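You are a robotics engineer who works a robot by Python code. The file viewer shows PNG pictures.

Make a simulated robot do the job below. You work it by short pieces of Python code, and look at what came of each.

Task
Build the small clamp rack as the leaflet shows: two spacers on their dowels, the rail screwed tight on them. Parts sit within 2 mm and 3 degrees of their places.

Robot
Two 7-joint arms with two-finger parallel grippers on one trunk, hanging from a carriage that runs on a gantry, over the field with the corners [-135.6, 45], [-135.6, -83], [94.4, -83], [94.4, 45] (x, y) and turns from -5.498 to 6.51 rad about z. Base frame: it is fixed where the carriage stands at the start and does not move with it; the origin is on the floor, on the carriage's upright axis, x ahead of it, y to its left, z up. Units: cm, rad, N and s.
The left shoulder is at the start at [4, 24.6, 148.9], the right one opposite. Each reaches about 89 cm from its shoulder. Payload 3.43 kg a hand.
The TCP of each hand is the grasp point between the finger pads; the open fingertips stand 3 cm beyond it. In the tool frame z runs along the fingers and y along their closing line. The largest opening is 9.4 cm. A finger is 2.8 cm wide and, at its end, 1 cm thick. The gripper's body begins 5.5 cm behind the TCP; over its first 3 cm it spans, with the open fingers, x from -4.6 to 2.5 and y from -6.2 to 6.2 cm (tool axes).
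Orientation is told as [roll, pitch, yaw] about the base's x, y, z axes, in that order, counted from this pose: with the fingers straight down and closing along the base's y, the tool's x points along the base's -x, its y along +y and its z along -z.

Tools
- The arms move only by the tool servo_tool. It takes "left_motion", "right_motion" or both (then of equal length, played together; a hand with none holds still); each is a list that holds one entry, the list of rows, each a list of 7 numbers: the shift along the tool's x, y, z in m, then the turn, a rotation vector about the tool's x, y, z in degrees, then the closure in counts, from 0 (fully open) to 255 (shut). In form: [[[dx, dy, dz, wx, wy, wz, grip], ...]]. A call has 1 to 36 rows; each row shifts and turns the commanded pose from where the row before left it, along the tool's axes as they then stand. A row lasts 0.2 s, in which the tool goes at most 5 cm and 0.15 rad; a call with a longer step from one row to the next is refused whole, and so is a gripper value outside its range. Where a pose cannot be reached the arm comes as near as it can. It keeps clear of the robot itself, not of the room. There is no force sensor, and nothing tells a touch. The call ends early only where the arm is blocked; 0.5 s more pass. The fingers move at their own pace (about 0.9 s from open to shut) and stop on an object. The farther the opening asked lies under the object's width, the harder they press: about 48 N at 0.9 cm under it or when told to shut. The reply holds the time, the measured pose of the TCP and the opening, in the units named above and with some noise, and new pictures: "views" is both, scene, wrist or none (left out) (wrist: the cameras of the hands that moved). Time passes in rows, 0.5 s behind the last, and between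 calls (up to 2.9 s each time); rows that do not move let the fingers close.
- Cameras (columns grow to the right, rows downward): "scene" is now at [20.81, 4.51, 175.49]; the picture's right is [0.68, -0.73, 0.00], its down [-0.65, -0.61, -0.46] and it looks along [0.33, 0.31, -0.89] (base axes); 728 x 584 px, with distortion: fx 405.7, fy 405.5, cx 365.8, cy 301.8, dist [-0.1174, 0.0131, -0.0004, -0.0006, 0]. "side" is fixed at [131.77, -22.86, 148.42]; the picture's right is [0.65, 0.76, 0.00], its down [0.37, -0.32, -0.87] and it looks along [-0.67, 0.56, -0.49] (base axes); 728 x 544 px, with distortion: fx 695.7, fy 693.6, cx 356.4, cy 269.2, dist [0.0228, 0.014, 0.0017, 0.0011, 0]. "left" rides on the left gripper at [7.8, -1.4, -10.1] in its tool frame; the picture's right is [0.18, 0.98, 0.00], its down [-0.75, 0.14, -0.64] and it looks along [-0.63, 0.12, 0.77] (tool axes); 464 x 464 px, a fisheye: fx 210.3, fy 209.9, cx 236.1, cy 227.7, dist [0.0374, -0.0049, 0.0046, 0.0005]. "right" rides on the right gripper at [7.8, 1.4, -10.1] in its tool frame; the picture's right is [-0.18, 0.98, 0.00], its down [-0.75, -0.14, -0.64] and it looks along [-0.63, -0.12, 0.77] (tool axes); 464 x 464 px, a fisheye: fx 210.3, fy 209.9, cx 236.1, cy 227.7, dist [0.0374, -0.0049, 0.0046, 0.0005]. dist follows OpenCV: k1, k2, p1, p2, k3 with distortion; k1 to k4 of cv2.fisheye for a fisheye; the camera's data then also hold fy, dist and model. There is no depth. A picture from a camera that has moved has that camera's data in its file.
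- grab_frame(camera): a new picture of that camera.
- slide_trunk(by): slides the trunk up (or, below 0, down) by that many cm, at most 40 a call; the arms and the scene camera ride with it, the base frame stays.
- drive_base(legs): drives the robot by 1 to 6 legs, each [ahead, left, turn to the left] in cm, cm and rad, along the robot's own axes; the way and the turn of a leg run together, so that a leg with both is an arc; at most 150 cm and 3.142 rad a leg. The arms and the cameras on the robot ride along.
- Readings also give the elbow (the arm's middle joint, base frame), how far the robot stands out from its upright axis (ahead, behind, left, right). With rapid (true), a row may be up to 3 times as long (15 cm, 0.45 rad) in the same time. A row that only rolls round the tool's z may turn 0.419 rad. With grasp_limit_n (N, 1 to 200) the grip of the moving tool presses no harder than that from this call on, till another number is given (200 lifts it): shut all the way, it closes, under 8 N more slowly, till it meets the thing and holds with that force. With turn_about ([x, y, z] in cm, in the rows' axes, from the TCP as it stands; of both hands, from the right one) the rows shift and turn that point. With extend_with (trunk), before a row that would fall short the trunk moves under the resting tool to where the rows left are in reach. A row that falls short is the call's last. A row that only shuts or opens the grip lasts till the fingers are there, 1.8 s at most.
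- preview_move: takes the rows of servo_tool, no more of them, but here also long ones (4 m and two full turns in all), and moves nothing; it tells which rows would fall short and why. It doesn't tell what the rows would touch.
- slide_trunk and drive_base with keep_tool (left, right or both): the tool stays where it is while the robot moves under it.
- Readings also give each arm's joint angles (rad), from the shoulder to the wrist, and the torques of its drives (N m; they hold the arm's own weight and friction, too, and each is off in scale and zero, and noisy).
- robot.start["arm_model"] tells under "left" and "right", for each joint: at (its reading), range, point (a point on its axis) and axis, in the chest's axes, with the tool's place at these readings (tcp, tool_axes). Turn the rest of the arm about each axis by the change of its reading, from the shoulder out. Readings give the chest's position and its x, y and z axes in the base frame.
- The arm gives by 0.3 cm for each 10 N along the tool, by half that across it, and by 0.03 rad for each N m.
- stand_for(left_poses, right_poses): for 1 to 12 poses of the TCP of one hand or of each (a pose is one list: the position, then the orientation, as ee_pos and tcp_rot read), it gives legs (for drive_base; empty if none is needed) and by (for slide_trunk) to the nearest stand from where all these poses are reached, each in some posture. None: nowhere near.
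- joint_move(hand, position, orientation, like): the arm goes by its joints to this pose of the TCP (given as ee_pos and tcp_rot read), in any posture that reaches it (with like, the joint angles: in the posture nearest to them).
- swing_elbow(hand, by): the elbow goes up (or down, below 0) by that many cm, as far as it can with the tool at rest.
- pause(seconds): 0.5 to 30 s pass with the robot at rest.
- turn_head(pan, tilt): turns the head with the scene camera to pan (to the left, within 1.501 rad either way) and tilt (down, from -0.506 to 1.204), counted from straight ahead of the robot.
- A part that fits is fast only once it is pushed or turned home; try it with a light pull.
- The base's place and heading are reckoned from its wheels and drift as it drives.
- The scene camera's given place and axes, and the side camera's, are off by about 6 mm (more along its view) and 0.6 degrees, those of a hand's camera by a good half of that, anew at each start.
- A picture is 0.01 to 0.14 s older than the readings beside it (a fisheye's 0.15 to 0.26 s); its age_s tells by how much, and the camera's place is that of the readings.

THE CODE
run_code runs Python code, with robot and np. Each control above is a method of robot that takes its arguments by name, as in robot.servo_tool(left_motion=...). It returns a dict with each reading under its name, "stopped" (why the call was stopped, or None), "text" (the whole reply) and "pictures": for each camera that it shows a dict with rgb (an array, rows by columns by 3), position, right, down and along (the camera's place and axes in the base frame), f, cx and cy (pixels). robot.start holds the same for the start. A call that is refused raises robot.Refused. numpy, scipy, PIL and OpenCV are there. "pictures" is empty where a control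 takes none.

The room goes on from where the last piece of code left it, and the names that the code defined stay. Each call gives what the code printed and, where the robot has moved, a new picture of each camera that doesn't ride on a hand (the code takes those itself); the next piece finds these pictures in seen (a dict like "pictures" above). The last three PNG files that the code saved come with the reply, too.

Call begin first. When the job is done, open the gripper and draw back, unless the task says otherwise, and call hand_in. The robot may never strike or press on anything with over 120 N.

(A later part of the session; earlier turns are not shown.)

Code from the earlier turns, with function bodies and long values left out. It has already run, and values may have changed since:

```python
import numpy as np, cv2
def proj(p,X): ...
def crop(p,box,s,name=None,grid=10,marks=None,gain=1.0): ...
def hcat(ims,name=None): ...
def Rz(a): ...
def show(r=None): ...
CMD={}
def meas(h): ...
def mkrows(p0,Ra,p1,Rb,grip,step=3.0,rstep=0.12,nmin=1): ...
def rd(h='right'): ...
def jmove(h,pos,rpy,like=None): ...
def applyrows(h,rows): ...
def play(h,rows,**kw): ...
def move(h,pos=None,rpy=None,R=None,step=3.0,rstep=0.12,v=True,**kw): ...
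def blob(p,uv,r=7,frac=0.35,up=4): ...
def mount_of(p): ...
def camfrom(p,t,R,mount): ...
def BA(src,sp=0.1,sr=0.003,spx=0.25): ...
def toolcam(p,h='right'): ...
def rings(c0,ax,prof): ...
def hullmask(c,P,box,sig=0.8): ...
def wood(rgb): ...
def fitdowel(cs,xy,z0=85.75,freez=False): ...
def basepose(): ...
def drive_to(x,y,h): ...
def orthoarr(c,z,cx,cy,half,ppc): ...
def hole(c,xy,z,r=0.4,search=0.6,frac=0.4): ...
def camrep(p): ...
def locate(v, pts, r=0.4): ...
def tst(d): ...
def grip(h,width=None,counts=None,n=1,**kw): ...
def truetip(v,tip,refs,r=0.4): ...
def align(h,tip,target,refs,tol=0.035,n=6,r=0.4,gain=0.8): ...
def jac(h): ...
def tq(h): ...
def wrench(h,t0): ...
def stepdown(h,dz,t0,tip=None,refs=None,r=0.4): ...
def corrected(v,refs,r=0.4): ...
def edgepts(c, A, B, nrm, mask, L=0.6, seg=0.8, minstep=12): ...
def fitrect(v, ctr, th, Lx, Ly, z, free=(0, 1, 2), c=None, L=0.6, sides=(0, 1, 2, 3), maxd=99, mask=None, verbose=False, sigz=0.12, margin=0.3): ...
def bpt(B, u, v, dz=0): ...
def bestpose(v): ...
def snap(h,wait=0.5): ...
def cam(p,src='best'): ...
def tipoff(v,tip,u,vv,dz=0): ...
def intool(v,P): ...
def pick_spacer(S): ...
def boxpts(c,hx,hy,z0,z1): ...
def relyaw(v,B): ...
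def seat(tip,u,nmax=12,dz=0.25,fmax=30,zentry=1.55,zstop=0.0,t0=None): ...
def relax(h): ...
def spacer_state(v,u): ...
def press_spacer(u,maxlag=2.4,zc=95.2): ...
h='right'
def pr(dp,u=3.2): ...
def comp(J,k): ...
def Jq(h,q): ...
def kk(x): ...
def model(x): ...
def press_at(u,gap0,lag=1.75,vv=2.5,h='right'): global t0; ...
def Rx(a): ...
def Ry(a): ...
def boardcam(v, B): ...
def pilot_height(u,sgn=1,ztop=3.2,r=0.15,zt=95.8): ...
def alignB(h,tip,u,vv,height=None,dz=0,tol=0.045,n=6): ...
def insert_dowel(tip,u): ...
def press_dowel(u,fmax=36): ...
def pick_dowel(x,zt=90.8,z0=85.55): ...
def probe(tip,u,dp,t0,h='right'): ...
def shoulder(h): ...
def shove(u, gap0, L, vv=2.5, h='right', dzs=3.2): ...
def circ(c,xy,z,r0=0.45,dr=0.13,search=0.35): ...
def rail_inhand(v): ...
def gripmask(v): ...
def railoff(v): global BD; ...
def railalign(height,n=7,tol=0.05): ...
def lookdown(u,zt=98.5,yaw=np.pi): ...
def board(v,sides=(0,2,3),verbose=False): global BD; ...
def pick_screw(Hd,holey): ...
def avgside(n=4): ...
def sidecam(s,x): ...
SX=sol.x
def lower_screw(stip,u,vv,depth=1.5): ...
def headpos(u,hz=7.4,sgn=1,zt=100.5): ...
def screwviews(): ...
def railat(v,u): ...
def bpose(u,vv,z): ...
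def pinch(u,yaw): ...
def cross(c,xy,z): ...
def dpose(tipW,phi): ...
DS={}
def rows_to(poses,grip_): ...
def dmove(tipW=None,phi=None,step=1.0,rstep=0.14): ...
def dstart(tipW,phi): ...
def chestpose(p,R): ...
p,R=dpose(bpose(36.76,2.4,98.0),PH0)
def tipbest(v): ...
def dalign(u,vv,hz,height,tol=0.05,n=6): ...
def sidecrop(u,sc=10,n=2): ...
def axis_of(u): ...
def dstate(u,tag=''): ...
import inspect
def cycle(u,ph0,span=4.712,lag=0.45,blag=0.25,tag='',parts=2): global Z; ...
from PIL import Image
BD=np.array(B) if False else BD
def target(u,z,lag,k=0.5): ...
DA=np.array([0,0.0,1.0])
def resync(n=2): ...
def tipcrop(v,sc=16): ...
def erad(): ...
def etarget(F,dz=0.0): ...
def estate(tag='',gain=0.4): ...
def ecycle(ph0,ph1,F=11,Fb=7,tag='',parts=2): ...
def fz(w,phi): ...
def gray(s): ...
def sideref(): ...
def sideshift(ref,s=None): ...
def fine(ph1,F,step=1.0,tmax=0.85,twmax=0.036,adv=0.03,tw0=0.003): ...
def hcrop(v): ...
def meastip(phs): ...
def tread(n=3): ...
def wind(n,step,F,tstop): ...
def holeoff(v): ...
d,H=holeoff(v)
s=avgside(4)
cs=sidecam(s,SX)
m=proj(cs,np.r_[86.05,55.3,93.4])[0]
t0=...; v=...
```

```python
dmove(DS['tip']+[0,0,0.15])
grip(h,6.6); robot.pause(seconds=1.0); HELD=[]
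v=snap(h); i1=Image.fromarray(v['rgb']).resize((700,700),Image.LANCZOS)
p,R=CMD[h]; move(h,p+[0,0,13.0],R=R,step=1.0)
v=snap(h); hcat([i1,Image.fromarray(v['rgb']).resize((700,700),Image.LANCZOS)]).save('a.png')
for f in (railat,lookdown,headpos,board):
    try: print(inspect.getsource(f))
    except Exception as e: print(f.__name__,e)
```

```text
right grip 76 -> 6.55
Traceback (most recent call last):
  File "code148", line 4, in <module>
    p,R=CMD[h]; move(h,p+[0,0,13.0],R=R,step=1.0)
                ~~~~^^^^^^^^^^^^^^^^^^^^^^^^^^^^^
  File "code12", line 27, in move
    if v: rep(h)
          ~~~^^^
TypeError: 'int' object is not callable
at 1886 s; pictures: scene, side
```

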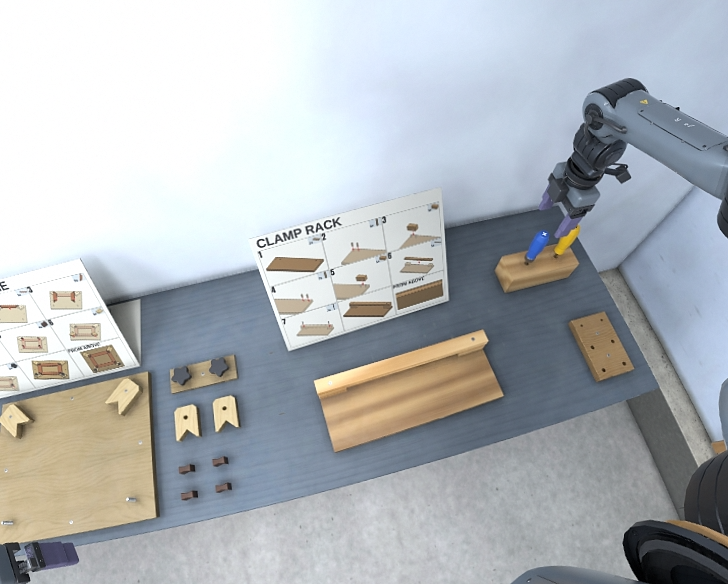

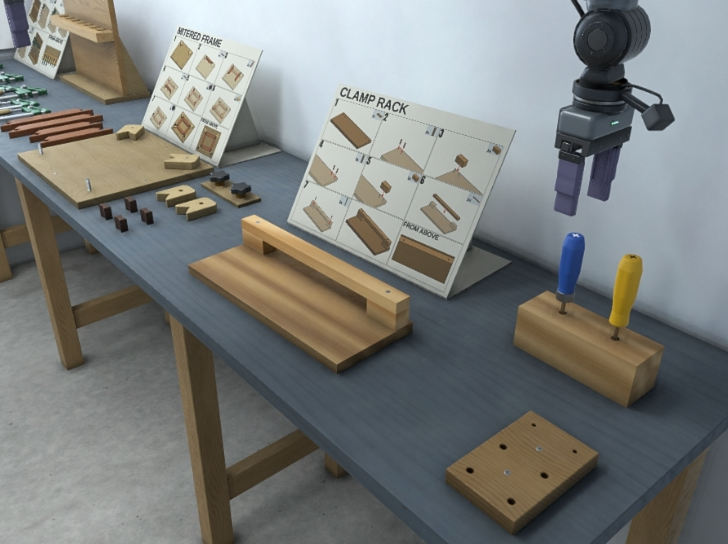

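```python
def rep(h):
    print(h,'cmd',CMD[h][0],'meas',meas(h)[0])
print(BD)
```

```text
[48.907 33.652  0.051 87.34  40.04  16.04 ]
at 1886 s; pictures: none, as the robot has not moved
```

```python
grip(h,9.4)
move(h,[80,42,113],[0,0,np.pi],v=False)
ims=[]; VV=[]
for (u,sgn) in ((36.8,1),(3.2,-1)):
    for du in (-6.5*sgn,2.0*sgn):
        P=bpt(BD,u+du,3.0); yaw=(np.pi if sgn>0 else 2*np.pi)+BD[2]
        if sgn<0 and du>0:
            move(h,[P[0]+8,P[1]-2,106],[0,0,1.5*np.pi],v=False)
        move(h,[P[0],P[1],101.0],[0,0,yaw],v=False); v=snap(h,0.8); B=board(v); c=boardcam(v,B); VV.append(v)
        off=railat(v,u); q=circ(c,(u,-2.5),5.22,r0=0.39,search=0.3)
        print('u',u,'B',np.round(B[:3],3),'rail off',np.round(off,3),'head',np.round(q,2))
        ims.append(Image.fromarray(v['rgb'][20:300,90:390]).resize((450,420),Image.LANCZOS))
hcat(ims).save('a.png')
```

```text
right grip 0 -> 9.37
   n [3, 25, 0, 25] mad 0.019
u 36.8 B [48.885 33.703  0.048] rail off [-0.007 -0.053] head [36.75 -2.57  0.8 ]
   n [3, 14, 0, 14] mad 0.019
u 36.8 B [48.884 33.655  0.053] rail off [ 0.021 -0.046] head [36.85 -2.53  0.75]
   n [0, 24, 3, 24] mad 0.006
u 3.2 B [48.972 33.633  0.05 ] rail off [-0.029 -0.018] head [ 3.21 -2.55  0.75]
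   n [0, 14, 3, 14] mad 0.007
u 3.2 B [49.011 33.62   0.048] rail off [-0.027 -0.012] head [ 3.14 -2.49  0.8 ]
at 1902 s; pictures: scene, side, a.png
```

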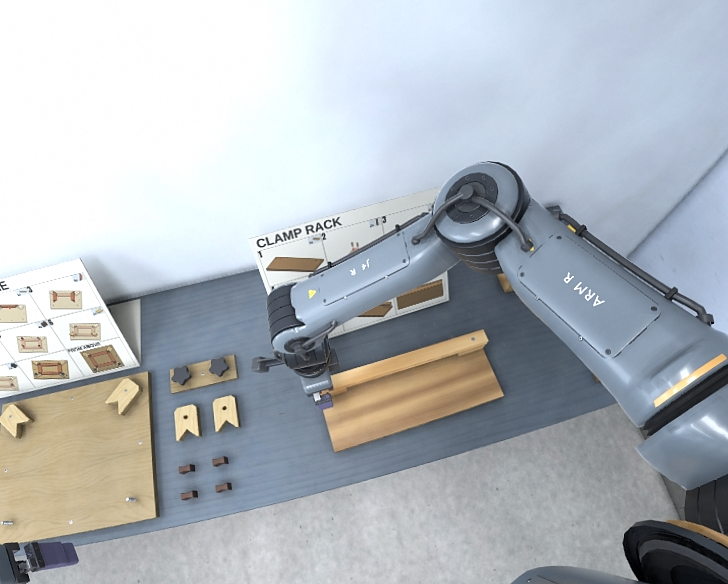

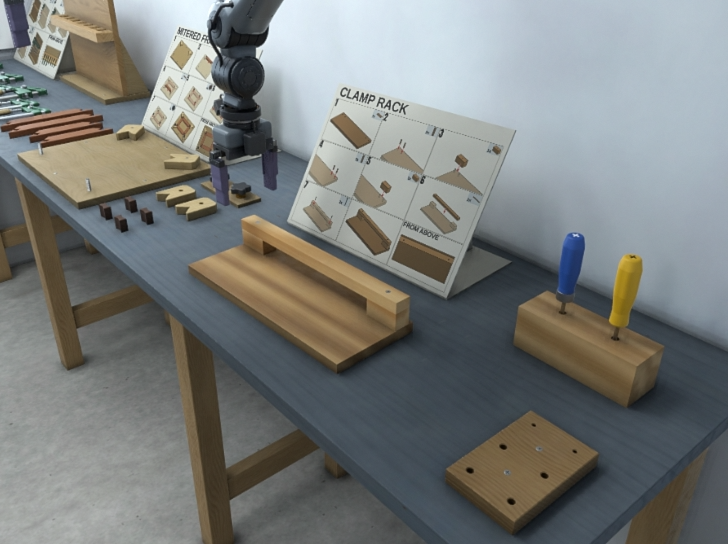

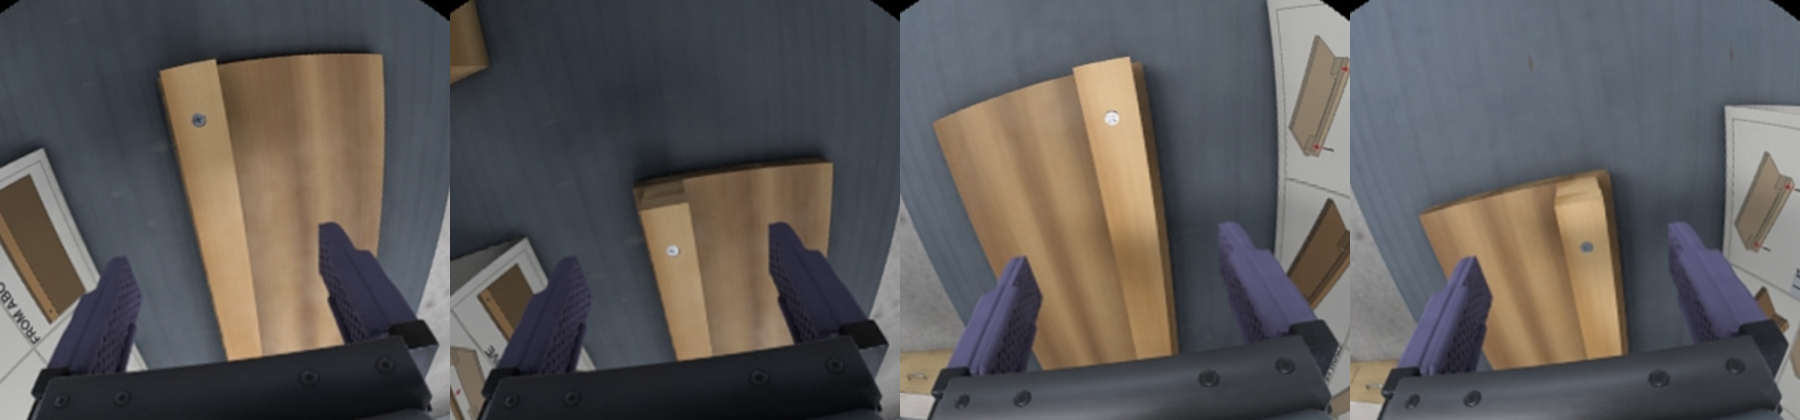

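```python
p,R=CMD[h]; move(h,p+[0,0,12],R=R,v=False)
move(h,[50,26,118],[0,0,1.5*np.pi+0.05],v=False)
v=snap(h,0.8); Image.fromarray(v['rgb']).resize((928,928),Image.LANCZOS).save('b.png')
move(h,[70,18,122],[0,0,np.pi+0.3],v=False)
robot.pause(seconds=2)
s=avgside(8)
a=Image.fromarray(s['rgb'][205:270,225:295]).resize((70*9,65*9),Image.LANCZOS); b=Image.fromarray(s['rgb'][275:345,352:422]).resize((70*9,70*9),Image.LANCZOS)
hcat([a,b]).save('a.png')
ps=[robot.grab_frame(camera='scene')['pictures']['scene']['rgb'] for i in range(6)]
Image.fromarray(np.mean(ps,0).astype(np.uint8)[180:470,240:520]).resize((280*4,290*4),Image.LANCZOS).save('c.png')
```

```text
at 1910 s; pictures: scene, side, b.png, a.png, c.png
```

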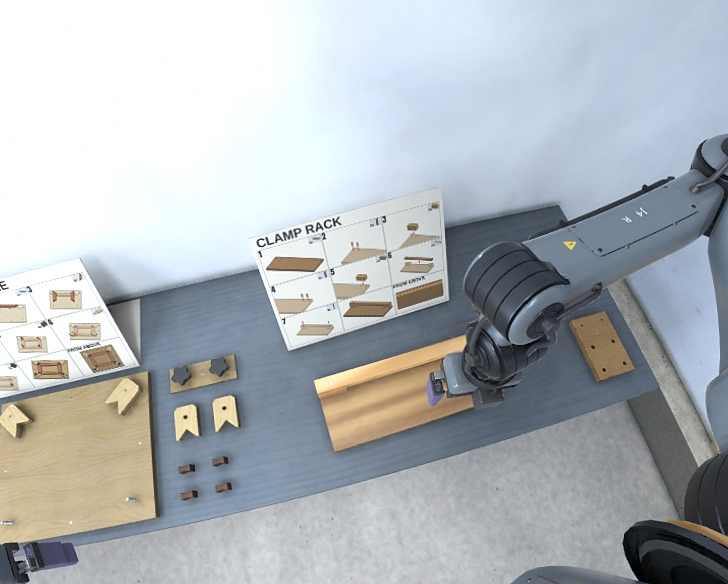

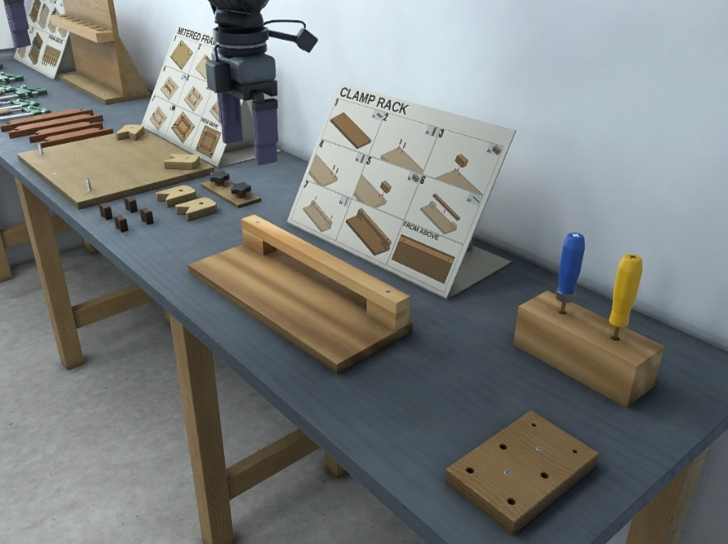

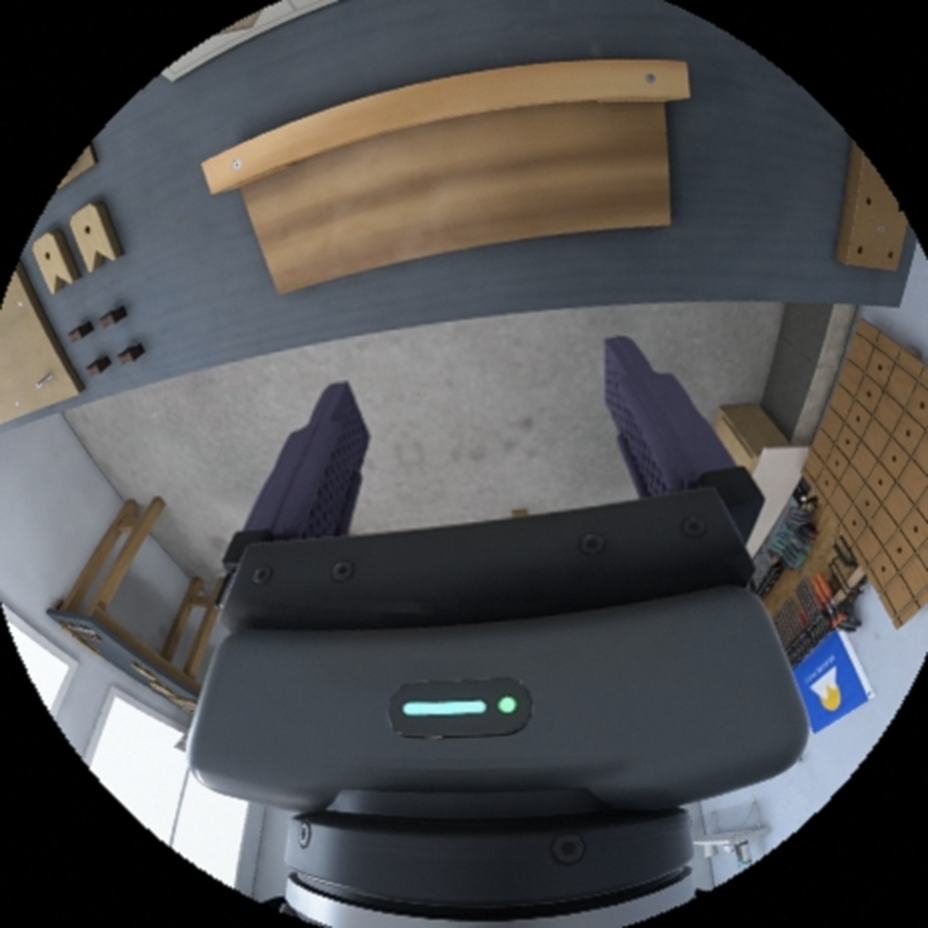

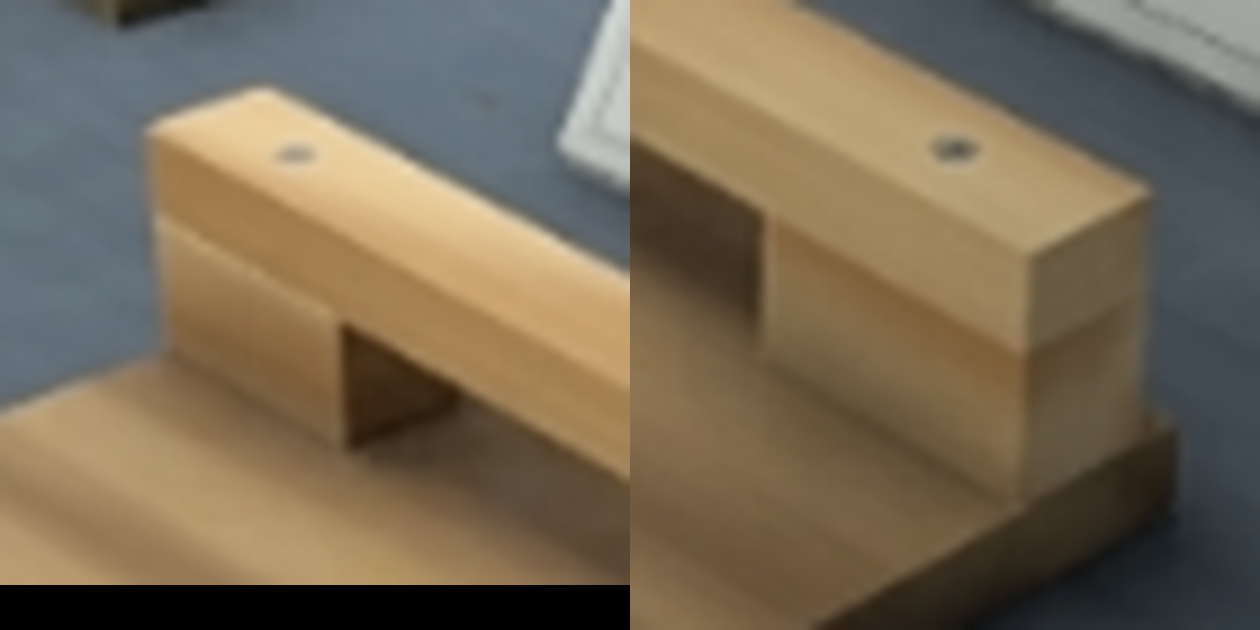

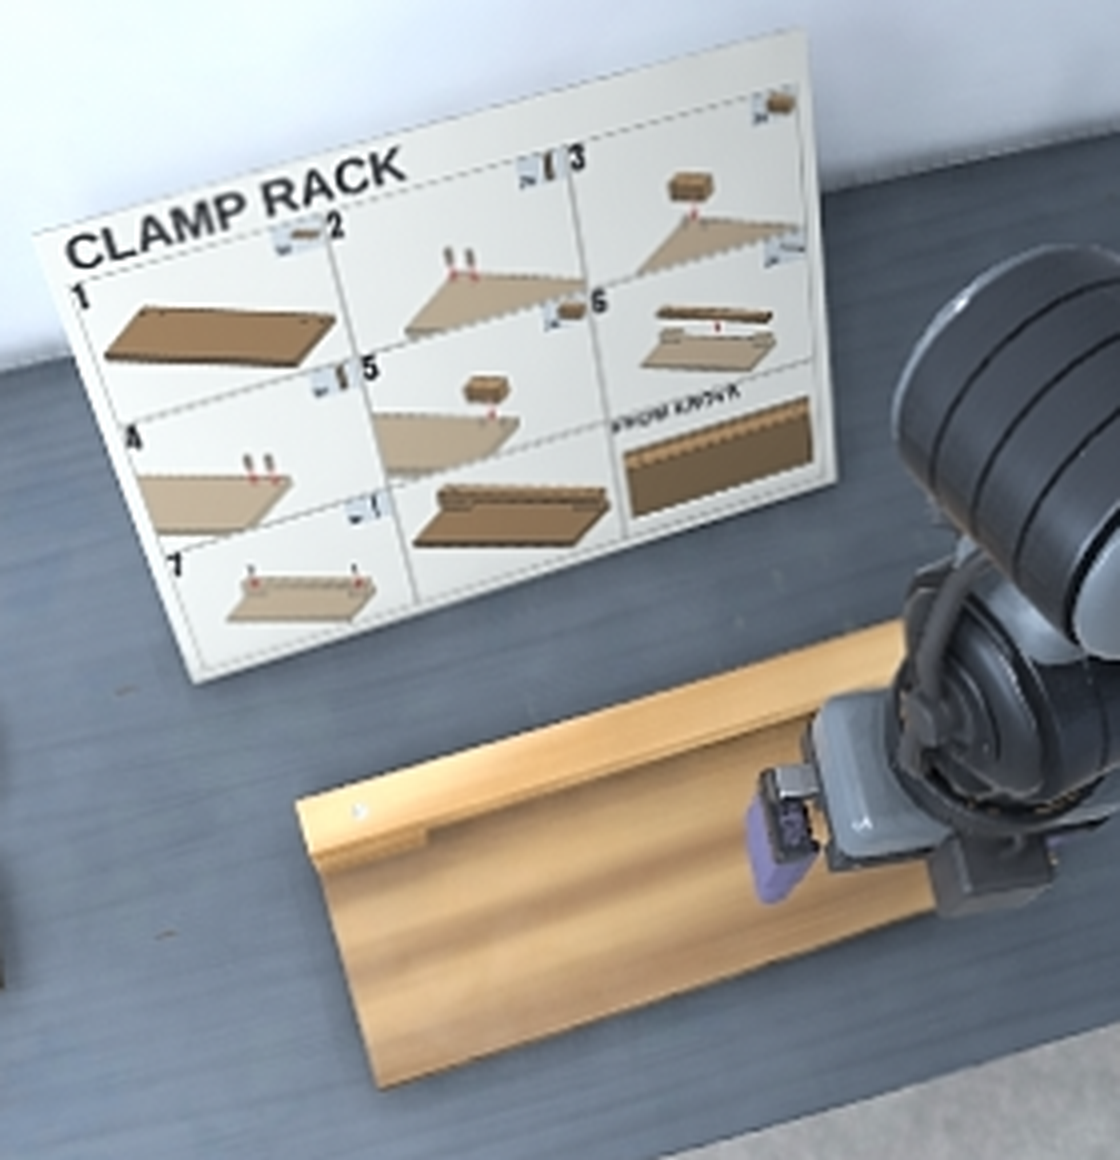

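Request:
hand_in()

```text
Handed in.
```

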